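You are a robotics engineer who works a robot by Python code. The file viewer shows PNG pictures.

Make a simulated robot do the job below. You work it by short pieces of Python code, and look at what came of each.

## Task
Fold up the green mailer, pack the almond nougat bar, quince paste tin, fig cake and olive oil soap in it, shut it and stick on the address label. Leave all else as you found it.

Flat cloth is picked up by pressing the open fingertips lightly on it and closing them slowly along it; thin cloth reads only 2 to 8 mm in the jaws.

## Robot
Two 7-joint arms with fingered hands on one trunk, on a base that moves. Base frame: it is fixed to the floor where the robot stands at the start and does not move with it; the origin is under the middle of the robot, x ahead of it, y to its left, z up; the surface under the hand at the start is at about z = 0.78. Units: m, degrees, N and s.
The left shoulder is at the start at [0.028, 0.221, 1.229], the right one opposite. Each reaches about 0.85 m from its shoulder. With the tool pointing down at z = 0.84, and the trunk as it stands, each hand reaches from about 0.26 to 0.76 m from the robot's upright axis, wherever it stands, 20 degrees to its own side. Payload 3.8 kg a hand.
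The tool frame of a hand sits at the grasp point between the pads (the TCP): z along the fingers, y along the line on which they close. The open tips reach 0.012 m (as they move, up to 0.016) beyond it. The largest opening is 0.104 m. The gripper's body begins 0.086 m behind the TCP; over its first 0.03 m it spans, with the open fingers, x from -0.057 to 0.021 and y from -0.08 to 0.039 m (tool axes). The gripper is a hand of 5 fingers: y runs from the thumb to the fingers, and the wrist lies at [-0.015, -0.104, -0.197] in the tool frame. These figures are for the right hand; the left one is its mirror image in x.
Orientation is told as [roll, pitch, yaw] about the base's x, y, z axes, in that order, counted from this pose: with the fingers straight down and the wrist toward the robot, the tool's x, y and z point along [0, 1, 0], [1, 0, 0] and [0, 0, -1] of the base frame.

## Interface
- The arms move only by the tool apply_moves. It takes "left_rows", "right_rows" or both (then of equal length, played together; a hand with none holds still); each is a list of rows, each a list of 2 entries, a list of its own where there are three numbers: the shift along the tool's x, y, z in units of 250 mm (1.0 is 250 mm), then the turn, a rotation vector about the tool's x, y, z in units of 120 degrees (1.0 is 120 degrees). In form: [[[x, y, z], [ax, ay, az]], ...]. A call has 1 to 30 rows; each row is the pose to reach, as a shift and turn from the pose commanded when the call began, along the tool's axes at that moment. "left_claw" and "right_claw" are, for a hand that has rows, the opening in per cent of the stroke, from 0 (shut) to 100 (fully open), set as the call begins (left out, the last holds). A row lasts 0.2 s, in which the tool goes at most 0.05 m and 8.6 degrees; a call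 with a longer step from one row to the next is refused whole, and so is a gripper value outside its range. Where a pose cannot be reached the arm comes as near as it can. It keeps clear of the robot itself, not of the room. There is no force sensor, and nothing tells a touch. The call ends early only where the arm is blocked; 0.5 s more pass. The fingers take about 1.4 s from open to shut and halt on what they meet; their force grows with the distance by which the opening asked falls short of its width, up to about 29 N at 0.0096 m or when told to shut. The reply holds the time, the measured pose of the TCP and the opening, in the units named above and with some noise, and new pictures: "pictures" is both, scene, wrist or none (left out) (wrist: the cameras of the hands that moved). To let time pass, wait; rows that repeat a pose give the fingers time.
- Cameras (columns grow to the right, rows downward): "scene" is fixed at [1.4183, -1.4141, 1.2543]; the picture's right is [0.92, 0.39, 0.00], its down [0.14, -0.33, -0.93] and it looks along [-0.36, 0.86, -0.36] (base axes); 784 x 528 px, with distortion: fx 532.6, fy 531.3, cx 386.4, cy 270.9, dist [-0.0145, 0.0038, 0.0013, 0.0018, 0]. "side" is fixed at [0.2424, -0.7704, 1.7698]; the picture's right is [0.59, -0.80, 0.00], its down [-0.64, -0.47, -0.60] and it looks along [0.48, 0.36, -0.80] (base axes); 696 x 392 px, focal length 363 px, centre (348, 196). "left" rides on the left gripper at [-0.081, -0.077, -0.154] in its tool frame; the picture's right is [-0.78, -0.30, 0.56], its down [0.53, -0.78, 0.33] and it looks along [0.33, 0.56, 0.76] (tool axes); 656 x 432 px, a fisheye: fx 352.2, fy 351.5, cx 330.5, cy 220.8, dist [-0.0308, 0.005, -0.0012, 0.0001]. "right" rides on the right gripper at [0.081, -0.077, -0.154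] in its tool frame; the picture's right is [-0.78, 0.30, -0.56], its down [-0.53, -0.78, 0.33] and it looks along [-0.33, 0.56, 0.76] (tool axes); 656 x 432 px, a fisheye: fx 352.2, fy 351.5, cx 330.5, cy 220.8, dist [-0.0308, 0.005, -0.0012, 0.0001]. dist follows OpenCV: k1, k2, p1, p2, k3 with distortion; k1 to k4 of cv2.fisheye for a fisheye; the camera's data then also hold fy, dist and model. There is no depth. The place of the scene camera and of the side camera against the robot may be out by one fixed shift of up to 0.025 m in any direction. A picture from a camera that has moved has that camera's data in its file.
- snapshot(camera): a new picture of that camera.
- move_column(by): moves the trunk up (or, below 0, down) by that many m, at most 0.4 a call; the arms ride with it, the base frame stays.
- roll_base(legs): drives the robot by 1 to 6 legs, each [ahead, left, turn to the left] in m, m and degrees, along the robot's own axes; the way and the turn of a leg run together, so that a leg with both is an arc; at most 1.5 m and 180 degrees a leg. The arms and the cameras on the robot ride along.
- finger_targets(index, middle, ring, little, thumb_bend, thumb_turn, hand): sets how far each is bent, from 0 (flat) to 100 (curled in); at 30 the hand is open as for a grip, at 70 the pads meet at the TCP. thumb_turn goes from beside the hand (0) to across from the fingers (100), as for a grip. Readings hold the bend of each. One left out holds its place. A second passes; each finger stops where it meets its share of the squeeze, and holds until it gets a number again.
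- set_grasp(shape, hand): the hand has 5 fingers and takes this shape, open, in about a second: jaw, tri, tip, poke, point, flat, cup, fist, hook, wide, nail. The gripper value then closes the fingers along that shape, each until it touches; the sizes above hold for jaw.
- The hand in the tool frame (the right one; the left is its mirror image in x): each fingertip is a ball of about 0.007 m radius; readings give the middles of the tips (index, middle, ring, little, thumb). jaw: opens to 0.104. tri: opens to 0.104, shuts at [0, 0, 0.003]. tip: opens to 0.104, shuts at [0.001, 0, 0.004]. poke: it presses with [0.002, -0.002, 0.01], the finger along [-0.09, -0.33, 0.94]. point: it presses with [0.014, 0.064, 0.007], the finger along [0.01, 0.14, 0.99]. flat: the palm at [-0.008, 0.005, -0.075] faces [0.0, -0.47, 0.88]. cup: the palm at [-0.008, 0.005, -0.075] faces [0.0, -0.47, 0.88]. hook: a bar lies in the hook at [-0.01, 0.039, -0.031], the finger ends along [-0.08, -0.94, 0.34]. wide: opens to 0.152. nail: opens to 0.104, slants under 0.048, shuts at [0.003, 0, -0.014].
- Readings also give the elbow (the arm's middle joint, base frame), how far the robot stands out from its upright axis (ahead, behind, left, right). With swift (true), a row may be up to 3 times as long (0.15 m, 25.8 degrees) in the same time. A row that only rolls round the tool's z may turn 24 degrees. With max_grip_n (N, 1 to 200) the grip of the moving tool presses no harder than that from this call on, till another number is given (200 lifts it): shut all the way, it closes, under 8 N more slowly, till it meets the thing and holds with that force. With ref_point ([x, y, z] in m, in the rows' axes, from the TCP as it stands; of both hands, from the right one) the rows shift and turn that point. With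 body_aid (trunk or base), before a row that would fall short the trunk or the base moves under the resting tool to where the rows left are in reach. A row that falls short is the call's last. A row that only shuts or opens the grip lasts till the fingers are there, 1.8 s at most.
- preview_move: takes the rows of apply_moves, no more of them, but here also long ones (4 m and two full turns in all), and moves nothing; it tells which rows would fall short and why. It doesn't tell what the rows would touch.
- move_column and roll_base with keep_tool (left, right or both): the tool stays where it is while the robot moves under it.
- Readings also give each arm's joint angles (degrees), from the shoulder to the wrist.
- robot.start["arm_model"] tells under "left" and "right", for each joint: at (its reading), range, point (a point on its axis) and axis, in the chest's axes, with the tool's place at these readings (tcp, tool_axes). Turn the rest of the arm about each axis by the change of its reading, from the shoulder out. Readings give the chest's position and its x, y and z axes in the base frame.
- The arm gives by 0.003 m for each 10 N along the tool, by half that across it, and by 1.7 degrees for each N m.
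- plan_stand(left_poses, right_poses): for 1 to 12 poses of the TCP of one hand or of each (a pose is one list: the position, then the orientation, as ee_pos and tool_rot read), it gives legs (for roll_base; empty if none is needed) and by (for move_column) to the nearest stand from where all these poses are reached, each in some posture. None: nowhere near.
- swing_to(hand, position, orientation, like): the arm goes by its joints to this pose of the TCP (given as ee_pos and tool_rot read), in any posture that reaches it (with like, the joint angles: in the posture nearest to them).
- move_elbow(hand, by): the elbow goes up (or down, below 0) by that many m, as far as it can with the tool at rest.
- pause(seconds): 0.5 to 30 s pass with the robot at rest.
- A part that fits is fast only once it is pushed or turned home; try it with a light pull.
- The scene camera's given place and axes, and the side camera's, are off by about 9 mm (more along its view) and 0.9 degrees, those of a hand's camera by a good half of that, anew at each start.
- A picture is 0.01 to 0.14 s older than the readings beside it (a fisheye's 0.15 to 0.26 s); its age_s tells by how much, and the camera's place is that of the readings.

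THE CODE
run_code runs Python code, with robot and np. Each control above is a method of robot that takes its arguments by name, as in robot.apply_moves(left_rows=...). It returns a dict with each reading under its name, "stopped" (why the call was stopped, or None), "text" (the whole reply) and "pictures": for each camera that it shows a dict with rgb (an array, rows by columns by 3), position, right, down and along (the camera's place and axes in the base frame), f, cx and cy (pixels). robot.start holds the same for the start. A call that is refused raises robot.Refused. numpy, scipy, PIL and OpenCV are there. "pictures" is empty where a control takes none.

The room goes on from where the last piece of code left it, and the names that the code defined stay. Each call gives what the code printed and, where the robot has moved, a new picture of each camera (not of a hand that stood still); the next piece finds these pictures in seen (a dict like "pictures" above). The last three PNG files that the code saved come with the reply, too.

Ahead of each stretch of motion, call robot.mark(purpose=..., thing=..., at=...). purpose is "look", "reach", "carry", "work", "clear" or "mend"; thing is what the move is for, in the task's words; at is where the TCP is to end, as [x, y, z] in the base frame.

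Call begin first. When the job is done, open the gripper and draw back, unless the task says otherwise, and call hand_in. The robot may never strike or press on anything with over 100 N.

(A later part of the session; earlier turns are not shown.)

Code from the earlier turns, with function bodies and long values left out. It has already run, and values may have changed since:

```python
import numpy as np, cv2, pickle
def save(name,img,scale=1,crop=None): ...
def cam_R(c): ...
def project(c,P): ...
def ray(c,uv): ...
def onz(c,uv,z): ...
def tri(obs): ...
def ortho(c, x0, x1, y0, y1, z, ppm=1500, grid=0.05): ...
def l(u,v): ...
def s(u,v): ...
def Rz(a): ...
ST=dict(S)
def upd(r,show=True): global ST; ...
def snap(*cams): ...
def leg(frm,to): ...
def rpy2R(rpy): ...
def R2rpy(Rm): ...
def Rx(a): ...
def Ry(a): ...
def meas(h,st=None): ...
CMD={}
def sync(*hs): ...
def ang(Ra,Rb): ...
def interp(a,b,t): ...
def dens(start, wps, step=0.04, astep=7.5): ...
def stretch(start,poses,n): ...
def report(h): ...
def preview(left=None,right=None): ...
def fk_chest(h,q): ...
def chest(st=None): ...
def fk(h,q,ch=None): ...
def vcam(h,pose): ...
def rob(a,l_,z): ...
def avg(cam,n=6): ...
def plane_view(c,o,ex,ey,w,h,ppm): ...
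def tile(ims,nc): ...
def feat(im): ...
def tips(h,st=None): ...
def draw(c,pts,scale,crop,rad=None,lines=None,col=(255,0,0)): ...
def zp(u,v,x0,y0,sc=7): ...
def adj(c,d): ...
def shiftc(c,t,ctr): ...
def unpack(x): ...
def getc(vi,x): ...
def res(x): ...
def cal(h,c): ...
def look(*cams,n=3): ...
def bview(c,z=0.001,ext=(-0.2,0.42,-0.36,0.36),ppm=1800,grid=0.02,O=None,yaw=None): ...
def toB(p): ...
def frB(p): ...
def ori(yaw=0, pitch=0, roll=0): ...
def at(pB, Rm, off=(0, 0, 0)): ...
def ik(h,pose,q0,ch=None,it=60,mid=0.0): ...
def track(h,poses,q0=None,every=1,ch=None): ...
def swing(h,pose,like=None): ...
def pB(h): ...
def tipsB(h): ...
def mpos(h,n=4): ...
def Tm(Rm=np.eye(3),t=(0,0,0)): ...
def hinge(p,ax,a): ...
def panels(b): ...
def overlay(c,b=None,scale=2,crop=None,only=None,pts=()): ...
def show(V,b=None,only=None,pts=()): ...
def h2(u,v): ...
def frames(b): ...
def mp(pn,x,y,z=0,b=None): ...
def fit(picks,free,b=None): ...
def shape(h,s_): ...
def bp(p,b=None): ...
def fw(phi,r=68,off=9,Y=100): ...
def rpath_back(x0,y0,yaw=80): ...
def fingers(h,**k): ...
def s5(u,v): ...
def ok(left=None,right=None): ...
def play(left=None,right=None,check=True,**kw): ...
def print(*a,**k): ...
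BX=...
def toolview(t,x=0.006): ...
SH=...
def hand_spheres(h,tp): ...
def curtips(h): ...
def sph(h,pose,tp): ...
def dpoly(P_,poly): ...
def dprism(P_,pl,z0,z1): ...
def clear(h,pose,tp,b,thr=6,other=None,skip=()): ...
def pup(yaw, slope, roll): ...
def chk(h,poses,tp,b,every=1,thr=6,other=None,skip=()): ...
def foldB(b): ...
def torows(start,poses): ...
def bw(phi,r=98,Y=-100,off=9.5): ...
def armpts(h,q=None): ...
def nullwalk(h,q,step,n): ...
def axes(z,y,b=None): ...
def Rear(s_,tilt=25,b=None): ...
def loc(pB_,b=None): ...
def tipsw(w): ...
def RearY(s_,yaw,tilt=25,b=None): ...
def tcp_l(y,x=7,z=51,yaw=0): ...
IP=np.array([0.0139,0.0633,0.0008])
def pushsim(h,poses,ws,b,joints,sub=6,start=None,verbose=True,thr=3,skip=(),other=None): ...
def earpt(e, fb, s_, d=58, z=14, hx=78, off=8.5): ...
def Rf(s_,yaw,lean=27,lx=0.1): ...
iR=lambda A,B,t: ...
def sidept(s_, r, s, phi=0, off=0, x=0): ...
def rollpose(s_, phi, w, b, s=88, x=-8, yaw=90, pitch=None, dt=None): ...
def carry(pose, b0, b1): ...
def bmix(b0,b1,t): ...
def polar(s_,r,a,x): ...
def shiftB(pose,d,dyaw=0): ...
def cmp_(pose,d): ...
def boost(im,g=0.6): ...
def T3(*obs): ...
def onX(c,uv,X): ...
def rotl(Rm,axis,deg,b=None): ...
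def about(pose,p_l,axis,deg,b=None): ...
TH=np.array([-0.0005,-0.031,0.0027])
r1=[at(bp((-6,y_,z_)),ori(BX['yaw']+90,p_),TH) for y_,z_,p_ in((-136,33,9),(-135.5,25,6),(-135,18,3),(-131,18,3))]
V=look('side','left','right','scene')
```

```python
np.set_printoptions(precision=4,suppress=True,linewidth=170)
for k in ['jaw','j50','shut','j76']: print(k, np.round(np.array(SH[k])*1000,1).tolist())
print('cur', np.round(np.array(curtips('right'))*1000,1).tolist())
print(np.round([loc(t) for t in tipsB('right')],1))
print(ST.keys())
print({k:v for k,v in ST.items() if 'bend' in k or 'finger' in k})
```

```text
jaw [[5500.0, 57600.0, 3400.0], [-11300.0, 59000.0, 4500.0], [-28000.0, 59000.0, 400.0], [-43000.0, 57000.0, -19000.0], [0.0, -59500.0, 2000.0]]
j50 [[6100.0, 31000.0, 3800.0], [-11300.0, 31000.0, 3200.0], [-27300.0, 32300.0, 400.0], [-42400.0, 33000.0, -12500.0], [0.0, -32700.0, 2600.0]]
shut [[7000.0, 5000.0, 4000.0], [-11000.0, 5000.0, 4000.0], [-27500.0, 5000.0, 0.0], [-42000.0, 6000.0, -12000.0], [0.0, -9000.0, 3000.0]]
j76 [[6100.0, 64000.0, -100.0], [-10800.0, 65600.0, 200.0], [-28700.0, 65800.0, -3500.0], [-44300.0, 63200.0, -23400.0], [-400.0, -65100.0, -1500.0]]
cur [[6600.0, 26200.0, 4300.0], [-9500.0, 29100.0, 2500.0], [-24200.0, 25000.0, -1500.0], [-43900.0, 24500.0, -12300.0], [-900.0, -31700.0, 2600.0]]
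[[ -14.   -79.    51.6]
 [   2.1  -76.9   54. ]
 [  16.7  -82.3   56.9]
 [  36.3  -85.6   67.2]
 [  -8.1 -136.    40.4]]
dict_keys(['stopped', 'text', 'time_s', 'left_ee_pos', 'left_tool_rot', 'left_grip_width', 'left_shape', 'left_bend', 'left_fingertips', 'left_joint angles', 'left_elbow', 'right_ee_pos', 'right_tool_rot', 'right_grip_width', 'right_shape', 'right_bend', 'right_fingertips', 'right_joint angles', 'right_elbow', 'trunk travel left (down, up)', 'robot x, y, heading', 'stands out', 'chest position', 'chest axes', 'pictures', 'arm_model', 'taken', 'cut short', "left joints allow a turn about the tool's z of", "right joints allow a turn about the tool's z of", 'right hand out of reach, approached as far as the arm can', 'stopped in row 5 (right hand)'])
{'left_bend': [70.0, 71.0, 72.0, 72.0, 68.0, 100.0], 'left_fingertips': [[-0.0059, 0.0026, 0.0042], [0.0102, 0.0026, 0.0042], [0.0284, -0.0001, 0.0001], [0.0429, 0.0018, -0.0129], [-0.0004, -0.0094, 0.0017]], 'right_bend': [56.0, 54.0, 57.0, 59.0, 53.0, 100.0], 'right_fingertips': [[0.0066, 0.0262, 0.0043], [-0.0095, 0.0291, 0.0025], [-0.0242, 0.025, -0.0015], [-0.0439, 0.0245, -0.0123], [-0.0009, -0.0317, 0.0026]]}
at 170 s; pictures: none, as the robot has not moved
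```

```python
tp=np.array(curtips('right'))
b=dict(BX); b['iR']=150; b['sR']=88
yawB=89+BX['yaw']
print(np.round(CMD['right'][1],3), np.round(ori(yawB,13),3))
for (y,z,p) in [(-136,33,10),(-135,26,8),(-131.5,23,7),(-131.5,23,10),(-131.5,20,10),(-131.5,20,14),(-131.5,16,14)]:
    ps=at(bp([-6,y,z]),ori(yawB,p),TH)
    P=ps[0]+(ps[1]@(tp.T/1000)).T
    print(y,z,p,clear('right',ps,tp,dict(b,sR=89.5 if y>-133 else 84)), np.round([loc(toB(q)*1000) for q in P[:4]],0).tolist())
```

```text
[[-0.001  0.974  0.225]
 [ 1.     0.001  0.   ]
 [ 0.     0.225 -0.974]] [[-0.006  0.974  0.225]
 [ 1.     0.006  0.001]
 [ 0.     0.225 -0.974]]
-136 33 10 {'indexT/iR': 1, 'thumbT/sR': 2, 'ringT/iR': 2, 'thumb2/sR': 4, 'middleT/iR': 4, 'thumb1/sR': 5, 'littleT/iR': 6} [[-12.0, -79.0, 41.0], [4.0, -77.0, 44.0], [19.0, -82.0, 47.0], [38.0, -85.0, 57.0]]
-135 26 8 {'indexT/iR': -4, 'ringT/iR': -2, 'middleT/iR': 0, 'thumb1/sR': 1, 'thumbT/sR': 2, 'index2/iR': 2, 'littleT/iR': 2, 'thumb2/sR': 3, 'ring2/iR': 5} [[-12.0, -78.0, 32.0], [4.0, -76.0, 35.0], [19.0, -81.0, 38.0], [38.0, -83.0, 49.0]]
-131.5 23 7 {'indexT/iR': -3, 'ringT/iR': -2, 'thumbT/sR': 1, 'middleT/iR': 1, 'thumb2/sR': 2, 'littleT/iR': 2, 'index2/iR': 3, 'thumb1/sR': 5, 'ring2/iR': 5, 'little2/iR': 5} [[-12.0, -74.0, 28.0], [4.0, -72.0, 31.0], [19.0, -77.0, 34.0], [38.0, -79.0, 45.0]]
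-131.5 23 10 {'indexT/iR': -1, 'ringT/iR': -1, 'thumbT/sR': 1, 'littleT/iR': 2, 'middleT/iR': 2, 'thumb2/sR': 3, 'index2/iR': 4, 'little2/iR': 5, 'ring2/iR': 6} [[-12.0, -75.0, 31.0], [4.0, -73.0, 34.0], [19.0, -78.0, 37.0], [38.0, -80.0, 47.0]]
-131.5 20 10 {'indexT/iR': -3, 'ringT/iR': -2, 'middleT/iR': 0, 'thumbT/sR': 1, 'littleT/iR': 1, 'index2/iR': 2, 'thumb2/sR': 3, 'ring2/iR': 4, 'little2/iR': 4} [[-12.0, -75.0, 28.0], [4.0, -73.0, 31.0], [19.0, -78.0, 34.0], [38.0, -80.0, 44.0]]
-131.5 20 14 {'indexT/iR': -1, 'ringT/iR': -1, 'thumbT/sR': 1, 'littleT/iR': 1, 'middleT/iR': 2, 'thumb2/sR': 3, 'index2/iR': 3, 'little2/iR': 4, 'ring2/iR': 5} [[-12.0, -75.0, 32.0], [4.0, -73.0, 35.0], [19.0, -79.0, 38.0], [38.0, -82.0, 48.0]]
-131.5 16 14 {'indexT/iR': -3, 'ringT/iR': -3, 'littleT/iR': -1, 'middleT/iR': 0, 'thumbT/sR': 1, 'index2/iR': 1, 'little2/iR': 2, 'thumb2/sR': 3, 'ring2/iR': 3, 'middle2/iR': 6} [[-12.0, -75.0, 28.0], [4.0, -73.0, 31.0], [19.0, -79.0, 34.0], [38.0, -82.0, 44.0]]
at 170 s; pictures: none, as the robot has not moved
```

```python
r1=[at(bp([-6,y,z]),ori(yawB,p),TH) for (y,z,p) in [(-134.5,32,11),(-132.5,25,10),(-130.5,20,10)]]
robot.mark(purpose='work',thing='green mailer: right inner panel',at=[float(v) for v in r1[-1][0]])
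play(right=r1)
print(np.round([loc(t) for t in tipsB('right')],1))
fingers('right',index=88,middle=88,ring=88,little=82)
print(ST['right_bend']); print(np.round([loc(t) for t in tipsB('right')],1)); report('right'); report('left')
V=look('side','left','right')
save('a.png',boost(V['left']['rgb'],0.55),5,(480,160,656,380))
save('b.png',boost(V['side']['rgb'],0.7),5,(170,90,410,300))
save('c.png',boost(V['right']['rgb'],0.6),3,(150,120,520,400))
```

```text
right t=171.0 pos [ 0.5902 -0.0312  0.8072] err mm [-1.6  0.8  0.2] ang 0.6 w 0.0441 q [45.4, 49.0, -35.4, 96.9, 101.3, -82.0, -69.1]
[[ -12.6  -76.6   26. ]
 [   5.1  -76.8   29. ]
 [  18.4  -77.6   33.1]
 [  37.6  -81.1   44.6]
 [  -6.5 -133.5   19.3]]
[78.0, 62.0, 78.0, 78.0, 58.0, 100.0] [[0.0051, -0.0101, -0.0087], [-0.0112, 0.0156, 0.0065], [-0.0252, -0.0069, -0.016], [-0.0362, -0.0081, -0.0234], [-0.0004, -0.0366, 0.0028]]
[78.0, 62.0, 78.0, 78.0, 58.0, 100.0]
[[ -12.6 -109.    33.7]
 [   4.1  -81.3   22.9]
 [  17.8 -107.5   41.4]
 [  28.7 -110.1   48.5]
 [  -7.4 -133.3   18. ]]
right t=172.3 pos [ 0.5945 -0.0306  0.8058] err mm [ 2.7  1.4 -1.2] ang 0.5 w 0.0154 q [45.7, 48.6, -35.8, 96.7, 101.1, -82.3, -69.2]
left t=172.3 pos [ 0.8414 -0.1143  0.836 ] err mm [-1.3 -0.1  3.1] ang 0.5 w 0.0002 q [45.3, 65.2, -56.7, 120.2, 39.9, -24.3, 86.1]
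at 172 s; pictures: scene, right, side, a.png, b.png, c.png
```

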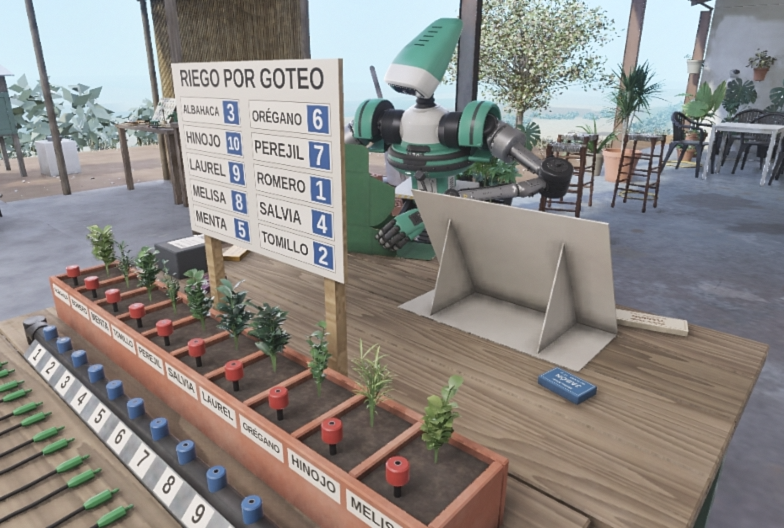

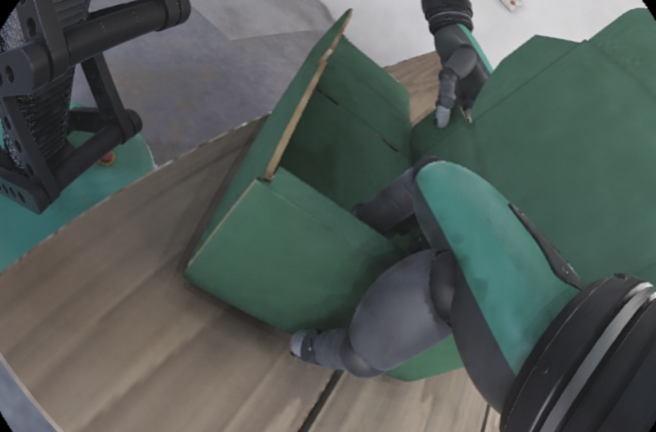

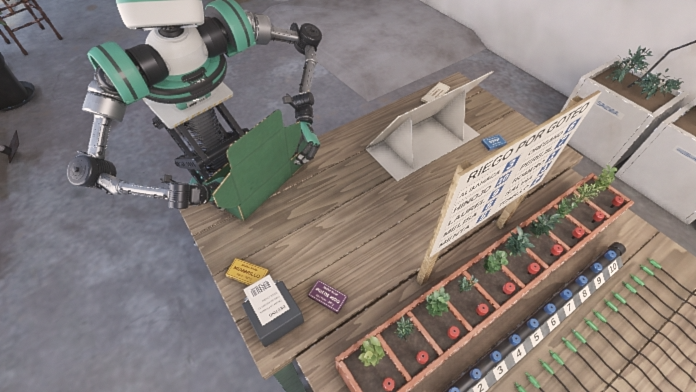

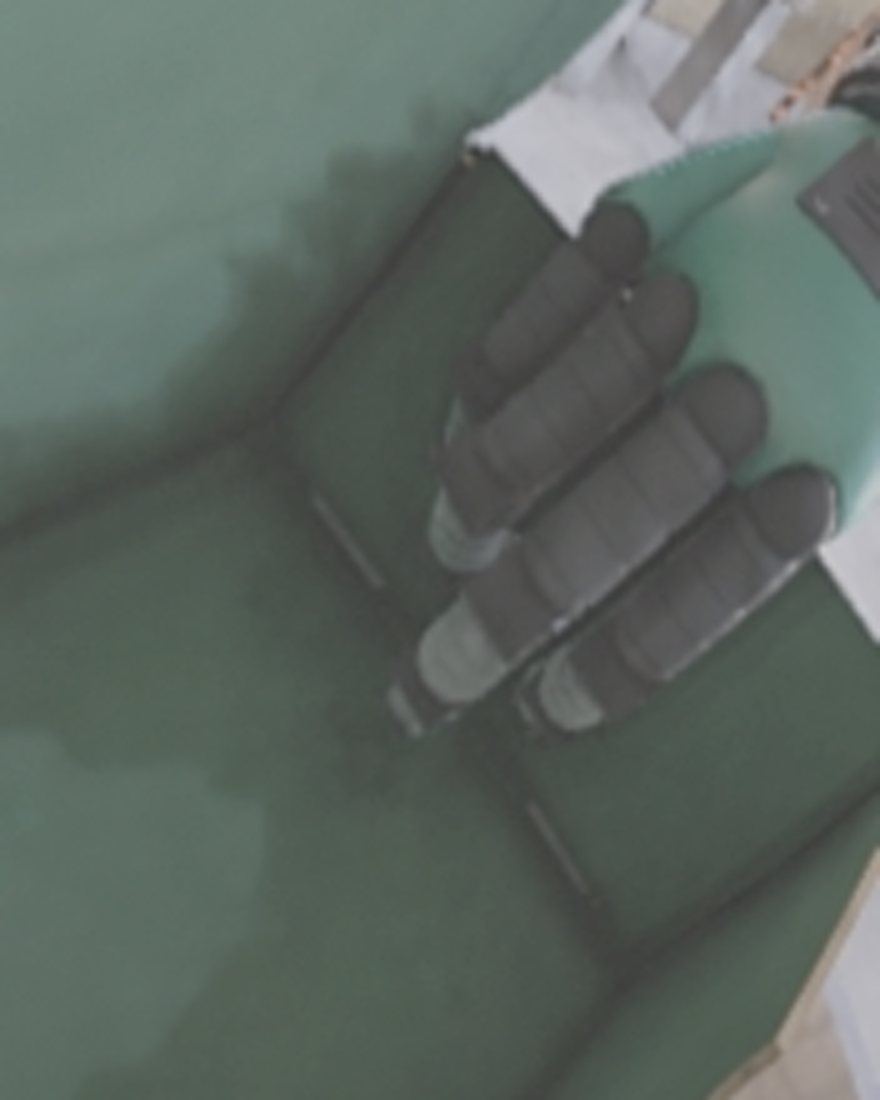

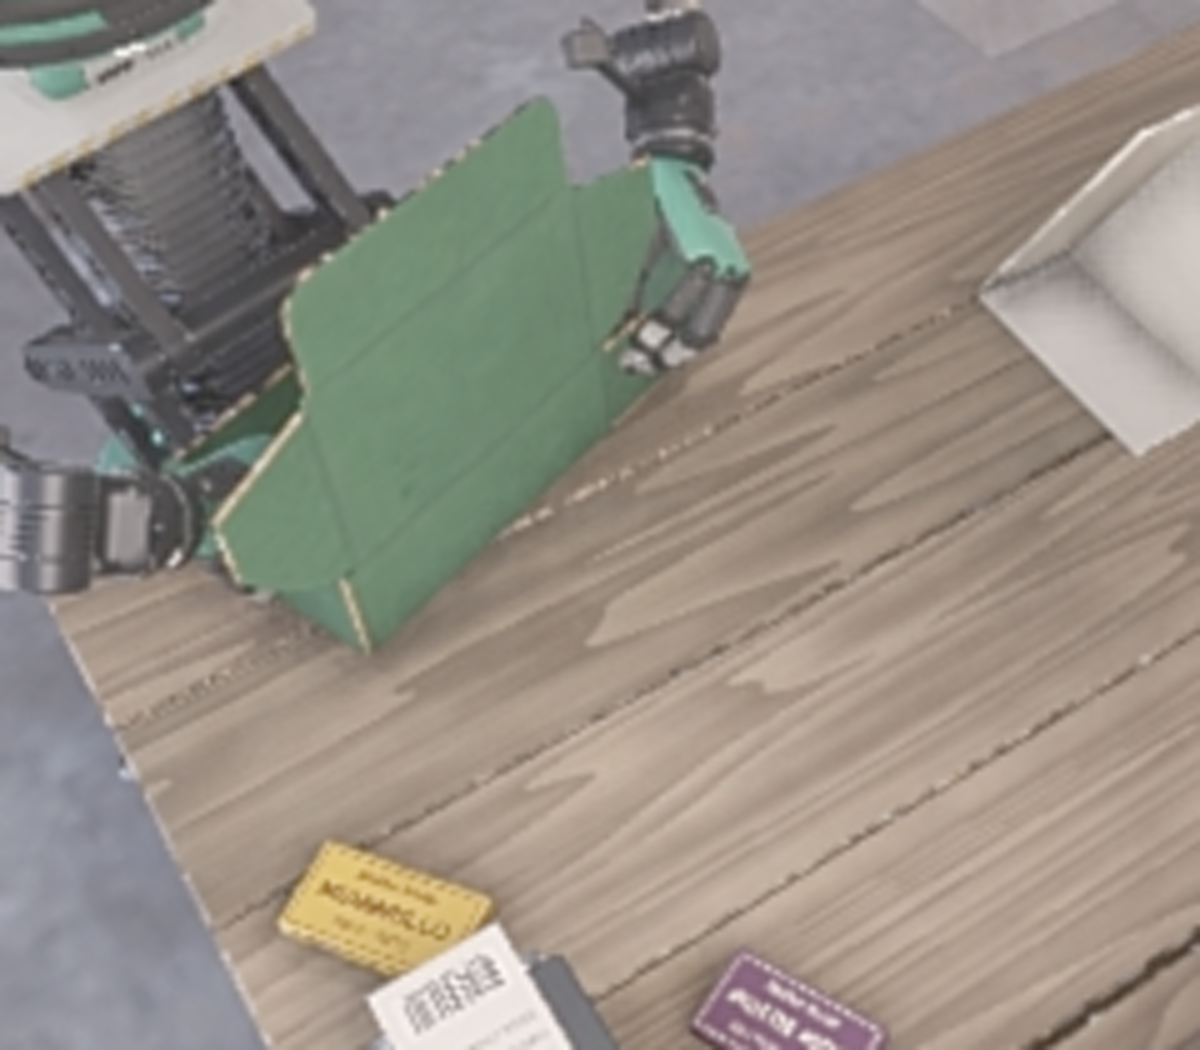

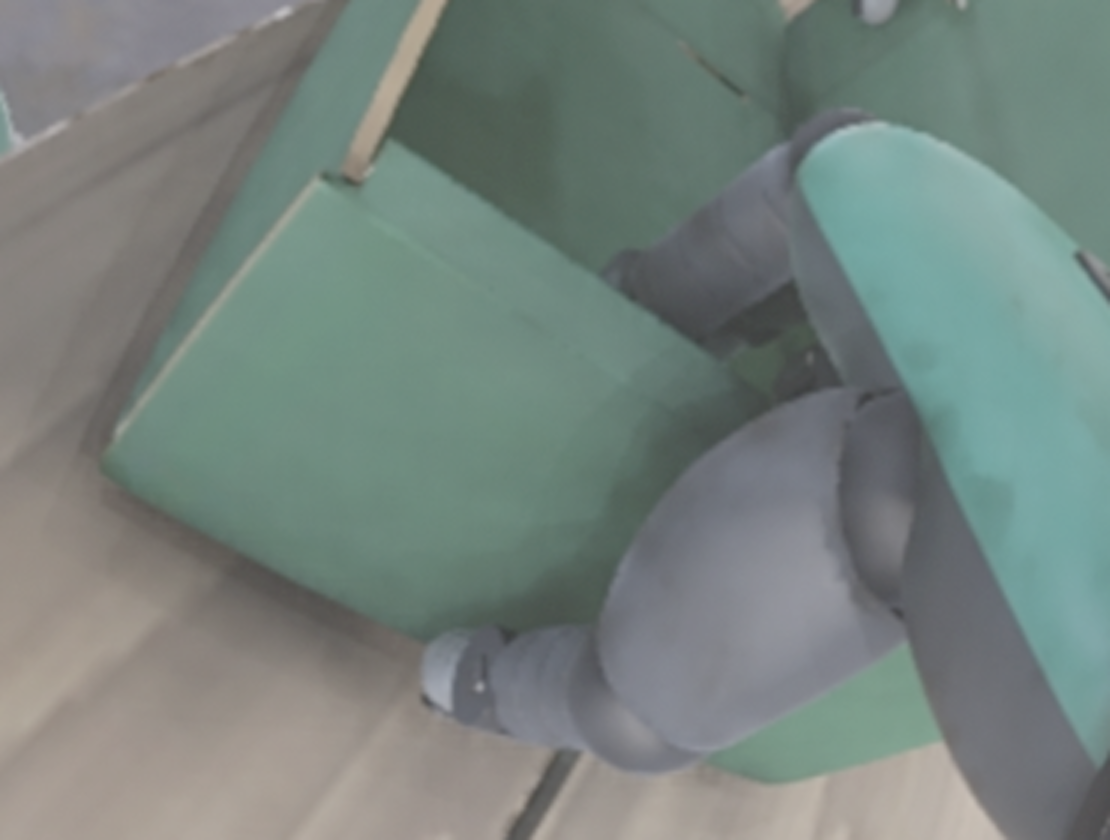

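```python
c=V['left']
def cr(u,v,x0,y0,s): return (x0+(u+0.5)/s-0.5,y0+(v+0.5)/s-0.5)
for uv in [(315,497),(382,587),(530,805),(587,890),(275,425),(622,965)]:
    for z in [0.003,0.006]:
        p=onz(c,cr(*uv,480,160,5),0.779+z)
        print(uv,z,np.round(loc(toB(p)*1000),1))
V2=look('left',n=8)
im=V2['left']['rgb'].astype(float)
x=im[220:370,510:630]; x=(x-x.min())/(np.percentile(x,95)-x.min()); x=np.clip(x,0,1)**0.8*255
save('a.png',x.astype(np.uint8),7)
```

```text
(315, 497) 0.003 [  58.7 -124.9    3. ]
(315, 497) 0.006 [  57.7 -119.9    6. ]
(382, 587) 0.003 [  32.5 -125.7    3. ]
(382, 587) 0.006 [  31.9 -120.7    6. ]
(530, 805) 0.003 [ -28.9 -126.5    3. ]
(530, 805) 0.006 [ -28.6 -121.5    6. ]
(587, 890) 0.003 [ -53.3 -128.1    3. ]
(587, 890) 0.006 [ -52.6 -123.1    6. ]
(275, 425) 0.003 [  78.7 -129.9    3. ]
(275, 425) 0.006 [  77.5 -124.8    6. ]
(622, 965) 0.003 [ -72.3 -124.6    3. ]
(622, 965) 0.006 [ -71.3 -119.6    6. ]
at 172 s; pictures: a.png
```

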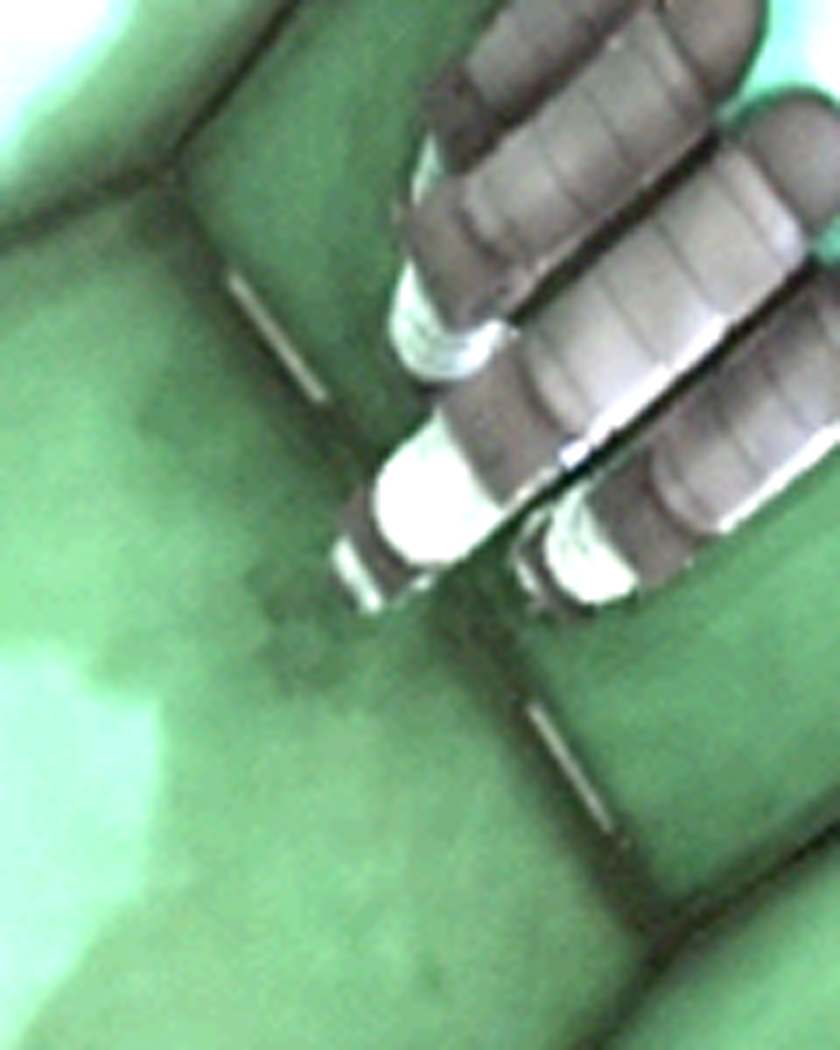

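```python
robot.mark(purpose='clear',thing='green mailer: right inner panel',at=[float(v) for v in CMD['right'][0]])
fingers('right',index=62,middle=62,ring=62,little=62)
print(np.round([loc(t) for t in tipsB('right')],1)); report('right'); report('left')
V=look('side','left','right',n=5)
def enh(im,box,s):
    x=im.astype(float)[box[1]:box[3],box[0]:box[2]]; x=(x-x.min())/(np.percentile(x,95)-x.min()); x=np.clip(x,0,1)**0.8*255
    return cv2.resize(x.astype(np.uint8),None,fx=s,fy=s,interpolation=cv2.INTER_CUBIC)
save('a.png',enh(V['left']['rgb'],(510,220,630,370),7))
save('c.png',boost(V['right']['rgb'],0.6),3,(150,120,520,400))
```

```text
[63.0, 61.0, 61.0, 63.0, 49.0, 100.0] [[0.0058, 0.0158, 0.0039], [-0.0105, 0.018, 0.0046], [-0.031, 0.0199, -0.0012], [-0.0406, 0.0193, -0.0117], [-0.0004, -0.0366, 0.0028]]
[[ -13.   -84.1   26.4]
 [   3.4  -82.2   26.1]
 [  23.9  -81.7   32.2]
 [  33.4  -84.3   42.4]
 [  -7.9 -136.    18.6]]
right t=173.6 pos [ 0.5917 -0.0305  0.8066] err mm [-0.1  1.5 -0.4] ang 0.3 w 0.039 q [45.5, 48.9, -35.4, 96.8, 101.3, -82.1, -69.2]
left t=173.6 pos [ 0.8415 -0.1145  0.836 ] err mm [-1.2 -0.3  3.1] ang 0.2 w 0.0002 q [45.3, 65.3, -56.7, 120.2, 40.0, -24.2, 86.1]
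at 174 s; pictures: scene, right, side, a.png, c.png
```

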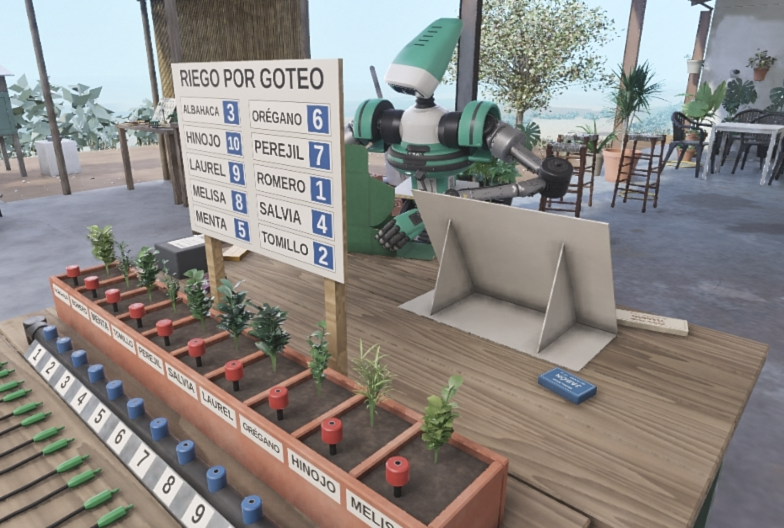

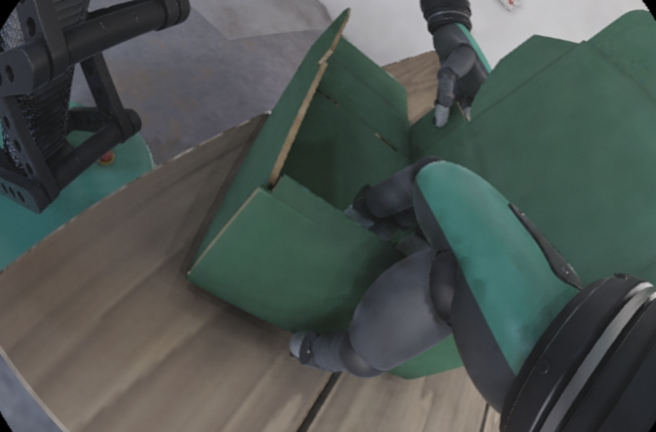

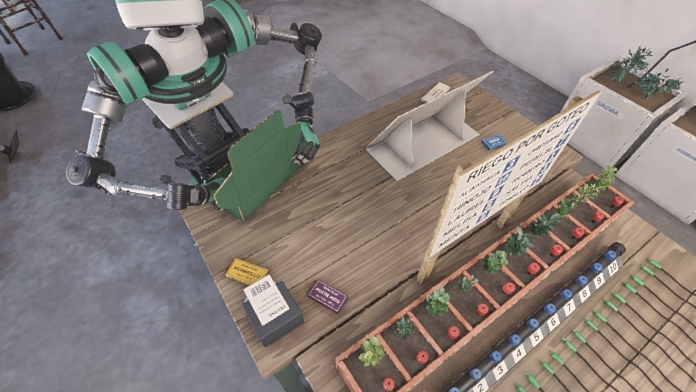

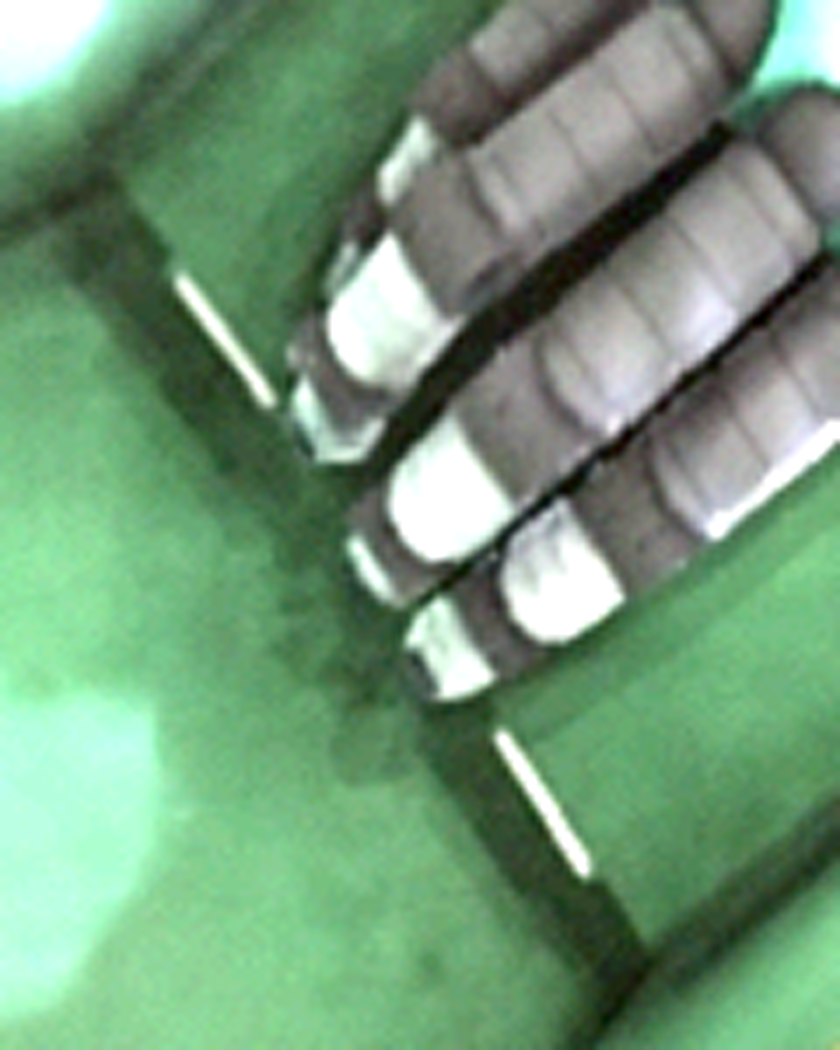

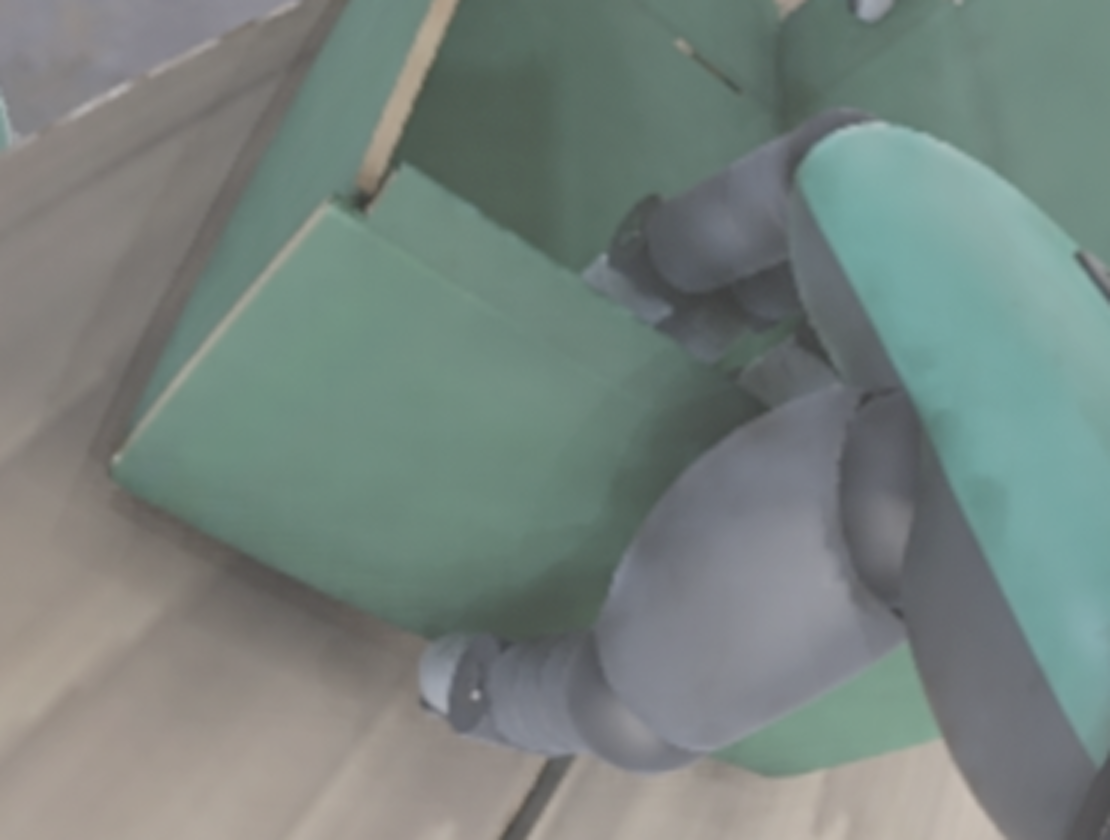

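```python
V=look('left','right',n=10)
save('a.png',enh(V['right']['rgb'],(245,155,335,225),12))
save('b.png',enh(V['left']['rgb'],(555,170,625,240),12))
print(np.round(loc(toB(np.array(V['right']['position']))*1000),1), np.round(loc(toB(np.array(V['left']['position']))*1000),1))
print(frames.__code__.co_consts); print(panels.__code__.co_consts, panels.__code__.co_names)
F_=frames(BX); print(F_.keys())
```

```text
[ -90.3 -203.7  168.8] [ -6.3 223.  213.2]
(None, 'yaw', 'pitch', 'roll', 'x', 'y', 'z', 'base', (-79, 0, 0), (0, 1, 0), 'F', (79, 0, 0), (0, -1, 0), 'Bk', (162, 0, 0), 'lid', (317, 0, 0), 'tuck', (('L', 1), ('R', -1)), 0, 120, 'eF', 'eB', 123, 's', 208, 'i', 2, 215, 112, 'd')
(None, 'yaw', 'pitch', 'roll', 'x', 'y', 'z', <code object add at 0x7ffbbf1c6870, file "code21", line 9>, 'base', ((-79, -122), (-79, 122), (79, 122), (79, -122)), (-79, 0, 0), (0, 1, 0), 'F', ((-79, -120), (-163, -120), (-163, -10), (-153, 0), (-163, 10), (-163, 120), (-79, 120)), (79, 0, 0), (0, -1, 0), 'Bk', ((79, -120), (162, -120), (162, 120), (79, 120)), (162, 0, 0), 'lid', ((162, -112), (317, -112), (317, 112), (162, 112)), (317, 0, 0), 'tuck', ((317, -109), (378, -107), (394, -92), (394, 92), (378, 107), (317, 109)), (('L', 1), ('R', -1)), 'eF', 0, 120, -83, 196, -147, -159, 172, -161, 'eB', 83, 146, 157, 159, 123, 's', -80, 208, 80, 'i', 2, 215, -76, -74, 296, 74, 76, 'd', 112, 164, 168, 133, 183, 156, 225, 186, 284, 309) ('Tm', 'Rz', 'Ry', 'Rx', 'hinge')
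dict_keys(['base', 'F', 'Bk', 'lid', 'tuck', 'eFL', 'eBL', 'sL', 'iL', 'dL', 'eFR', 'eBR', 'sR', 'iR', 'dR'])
at 174 s; pictures: a.png, b.png
```

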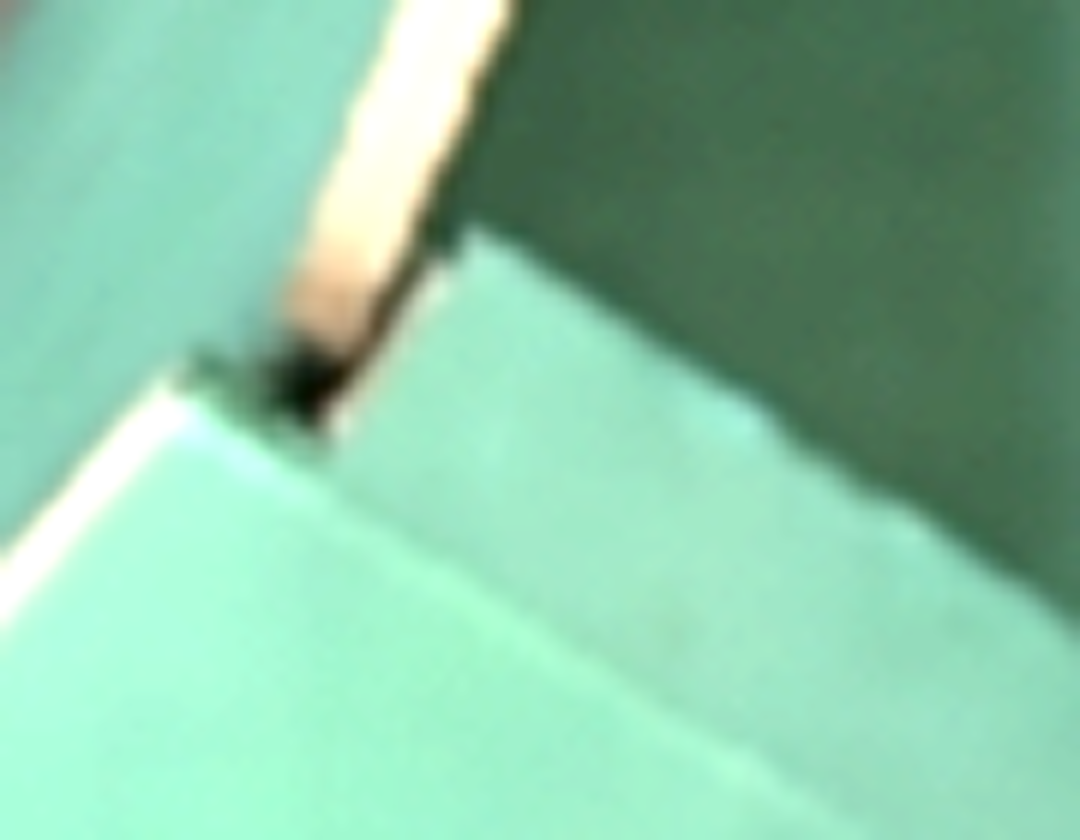

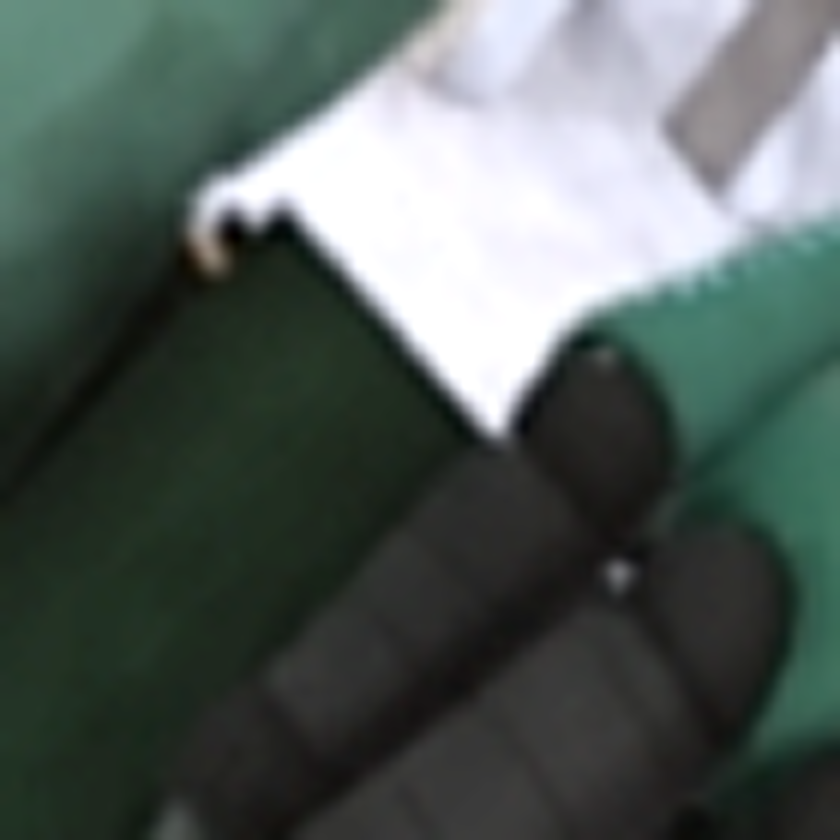

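```python
import dis,io,contextlib
def src(f):
    s=io.StringIO()
    with contextlib.redirect_stdout(s): dis.dis(f)
    return ' '.join([l.split()[-1].strip('()') if '(' in l else (l.split()[-1] if l.split() and l.split()[-1].isalpha() else '') for l in s.getvalue().splitlines()])
print(src(clear)); print()
print(src(sph)); print()
print(src(play)); print()
print(src(track)); print()
print(src(earpt)); print(); print(src(Rf)); print(); print(src(polar)); print(); print(src(rollpose)); print(); print(src(sidept))
print(SH['point'])
```

```text
NULL pose tp   P_ r_  out  b  L5 NULL b  NULL|self   k p     L3  p k NULL p  r_ - 1 -  L2    p k L6  ds  ds NULL|self OBST NULL|self   k o     L9  o k NULL P_  o  INTRINSIC_LIST_TO_TUPLE  r_ -  L8    o k   NULL P_ STAND  r_ - 2 - ds 'stand'   other L13  NULL h 'right' bool(== L11 'left' L12 'right'  other  INTRINSIC_LIST_TO_TUPLE   n2 P2_ r2 np linalg NULL|self P_ None None  None   P2_ None  - 2 'axis',  r_ None None  None   - r2 None  - D D NULL|self 1  15 - ds 'OTHER'   ds NULL|self   L18  k d  skip  L15 L14  NULL n_ d thr <    L17 nm NULL NULL d n_ nm ==  NULL|self    out nm '/' + k +  L16   L14     NULL NULL out NULL|self  55>  'key',         p k       o k        kv 1  

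  NULL tp   P_ n_ NULL P_ 1000 / pose 1  T @ pose 0  +  1000 * r_  

kw h k n    check  L3  NULL NULL left   L1    NULL right   L2     n  kw n  11>  closure f_  f_  'left' left  f_  'right' right  L_ NULL np NULL|self n 30 /   k  k  13>  closure sub  NULL sub  L_  sub  R_     NULL right   kw   r  'right'  L6 h  NULL h  17>  closure r     L5 r NULL|self 'stopped'   L5 L4 NULL h   NULL 'synced' h   L4     r       p  L1 None  kw NULL|self 'pad'   L2 p -1   n NULL p  - * +  NULL CMD h  p n        p  L1 None  p None None -1   None None k   None None -1           .0  L3 k NULL|self h reach' +     L2   None  INTRINSIC_STOPITERATION_ERROR   lasti

  np NULL|self q0 L1 ST h angles' +  L2 q0 float  q  NULL poses   L5  ps  NULL ps ch   e pt  every % 0 bool(== L4 i NULL poses  1 - bool(== L4 e 0.001 bool(> L4 L3 NULL i np NULL|self q  NULL|self int  %.4f' e % 'elbow' np NULL|self NULL pt 3   1000 *  'wrist' np NULL|self NULL pt 5   1000 *    L3     q 

  np NULL|self e  fb d np NULL|self e  * - off np NULL|self e  * + * s_ 120 d np NULL|self e  * + off np NULL|self e  * + * z  

  NULL s_  np NULL|self np NULL|self lean   * np NULL|self np NULL|self lean     np NULL|self np NULL|self yaw   s_  np NULL|self np NULL|self yaw   * 0   

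 s_ 123 r np NULL|self np NULL|self a   * + * 2 r np NULL|self np NULL|self a   * +  

s_ phi s D a0 pit    NULL w  tp 4  tp 1  Ft np hypot  Tt - 1 None   D np NULL|self np NULL|self Tt - 2   Tt - 1    a0  pitch L1 90 phi 2 / - L2 pitch pit  D a0 phi pit s s_  11>  closure eq  NULL eq 55 28   v NULL s_ v 0  s phi 8.7 x  t  NULL b 'yaw'  s_ yaw * - pit  Tt 1000 / s_  1 1  * off  NULL NULL b  Rm off  v         NULL s_ NULL v 0  85  s phi 8.7  0 + t NULL s_ 92 NULL v 1  0.1  + s phi 8.7  f t - d  s_  d 1  * D np NULL|self np NULL|self pit a0 +   * - d 2  D np NULL|self np NULL|self pit a0 +   * -  

   BX  0 0 0 s phi 'iR'   s_ 0 bool(> L1 'L' L2 'R' sd  NULL r 85 bool(<= L3 's' L4 'i' sd + s_ 123 r + * off  b  
[[13.9, 63.3, 0.8], [-9.3, -8.3, -53.4], [-25.3, -8.9, -59.8], [-37.1, -10.4, -60.5], [18.2, 32.8, -28.8]]
at 174 s; pictures: none, as the robot has not moved
```

```python
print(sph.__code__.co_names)
hs=globals()[sph.__code__.co_names[0]]
print(src(hs))
def mir(tp): 
    t=np.array(tp,float).copy(); t[:,0]*=-1; return t
IPL=IP*np.array([-1,1,1])
tpR=np.array([[5.1,-10.1,-8.7],[-11,-8,-8],[-25,-7,-16],[-36,-8,-23],[0,-35,3]])
oth=(CMD['right'],tpR)
b=dict(BX,sR=90,iR=180)
for yw,pt in [(0,0),(-20,0),(-30,0),(-30,10),(-45,5),(-45,15),(-60,10)]:
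    for x in [-55,-62]:
        ps=at(bp([x,-119,99]),ori(BX['yaw']+yw,pt),IPL)
        q,e,_=ik('left',ps,np.array(ST['left_joint angles'],float))
        print(yw,pt,x,clear('left',ps,mir(SH['point']),b,thr=15,other=oth),np.round(q),round(e,4))
```

```text
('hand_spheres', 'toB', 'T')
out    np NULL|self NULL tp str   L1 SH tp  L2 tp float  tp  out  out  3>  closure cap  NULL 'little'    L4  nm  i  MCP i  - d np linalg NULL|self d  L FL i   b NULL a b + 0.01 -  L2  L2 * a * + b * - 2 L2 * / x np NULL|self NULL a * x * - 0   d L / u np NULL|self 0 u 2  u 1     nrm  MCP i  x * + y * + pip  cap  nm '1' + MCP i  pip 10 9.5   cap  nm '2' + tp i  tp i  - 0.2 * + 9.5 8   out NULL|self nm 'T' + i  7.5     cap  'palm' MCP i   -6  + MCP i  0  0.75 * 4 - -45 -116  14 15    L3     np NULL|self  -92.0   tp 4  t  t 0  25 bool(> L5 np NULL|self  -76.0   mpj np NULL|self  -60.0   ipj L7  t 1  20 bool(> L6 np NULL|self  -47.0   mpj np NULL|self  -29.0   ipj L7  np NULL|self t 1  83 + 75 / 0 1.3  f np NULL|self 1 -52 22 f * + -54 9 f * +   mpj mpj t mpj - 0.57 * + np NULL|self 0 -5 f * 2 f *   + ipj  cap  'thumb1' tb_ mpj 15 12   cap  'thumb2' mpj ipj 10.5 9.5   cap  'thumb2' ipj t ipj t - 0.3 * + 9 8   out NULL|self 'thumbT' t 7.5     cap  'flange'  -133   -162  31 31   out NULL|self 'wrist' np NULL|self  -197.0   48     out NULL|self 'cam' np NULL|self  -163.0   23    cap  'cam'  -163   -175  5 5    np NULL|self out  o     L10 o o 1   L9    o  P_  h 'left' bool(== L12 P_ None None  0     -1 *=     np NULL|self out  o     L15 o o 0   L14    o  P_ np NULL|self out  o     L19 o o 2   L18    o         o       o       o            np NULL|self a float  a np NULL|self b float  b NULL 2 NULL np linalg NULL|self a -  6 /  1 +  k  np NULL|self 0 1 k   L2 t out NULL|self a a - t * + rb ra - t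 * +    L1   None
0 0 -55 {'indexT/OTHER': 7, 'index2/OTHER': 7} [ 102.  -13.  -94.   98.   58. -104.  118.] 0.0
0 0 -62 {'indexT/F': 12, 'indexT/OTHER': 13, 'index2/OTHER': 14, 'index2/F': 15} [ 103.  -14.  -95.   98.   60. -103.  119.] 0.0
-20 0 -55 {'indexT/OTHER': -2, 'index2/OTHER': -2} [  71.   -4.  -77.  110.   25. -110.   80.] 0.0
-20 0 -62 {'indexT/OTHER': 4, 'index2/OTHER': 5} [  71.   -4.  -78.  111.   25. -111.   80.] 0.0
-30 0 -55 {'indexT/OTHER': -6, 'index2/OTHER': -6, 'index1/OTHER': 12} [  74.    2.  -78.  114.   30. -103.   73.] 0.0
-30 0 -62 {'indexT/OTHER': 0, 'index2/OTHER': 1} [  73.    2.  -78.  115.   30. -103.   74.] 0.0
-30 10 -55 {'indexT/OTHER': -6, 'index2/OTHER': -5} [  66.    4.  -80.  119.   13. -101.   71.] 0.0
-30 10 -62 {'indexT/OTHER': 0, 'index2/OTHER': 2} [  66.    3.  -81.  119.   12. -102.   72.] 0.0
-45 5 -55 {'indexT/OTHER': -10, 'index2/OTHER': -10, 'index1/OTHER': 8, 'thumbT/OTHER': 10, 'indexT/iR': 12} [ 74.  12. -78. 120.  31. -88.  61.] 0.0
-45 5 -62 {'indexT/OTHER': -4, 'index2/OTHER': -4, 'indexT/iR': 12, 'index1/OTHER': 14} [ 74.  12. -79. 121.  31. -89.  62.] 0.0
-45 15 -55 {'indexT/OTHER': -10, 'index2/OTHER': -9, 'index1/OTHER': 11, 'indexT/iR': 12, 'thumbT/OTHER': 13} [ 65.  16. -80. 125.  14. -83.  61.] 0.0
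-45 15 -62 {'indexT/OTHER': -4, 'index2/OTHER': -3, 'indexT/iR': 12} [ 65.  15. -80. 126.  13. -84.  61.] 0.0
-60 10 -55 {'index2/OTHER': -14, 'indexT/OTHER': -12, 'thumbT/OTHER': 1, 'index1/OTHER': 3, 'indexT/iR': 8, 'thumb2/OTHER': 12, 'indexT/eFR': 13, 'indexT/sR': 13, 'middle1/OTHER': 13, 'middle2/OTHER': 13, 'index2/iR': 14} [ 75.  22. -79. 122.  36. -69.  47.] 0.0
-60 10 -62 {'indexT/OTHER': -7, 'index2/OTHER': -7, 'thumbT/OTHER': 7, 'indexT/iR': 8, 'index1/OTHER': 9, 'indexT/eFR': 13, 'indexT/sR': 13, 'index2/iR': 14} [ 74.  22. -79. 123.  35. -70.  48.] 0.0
at 174 s; pictures: none, as the robot has not moved
```

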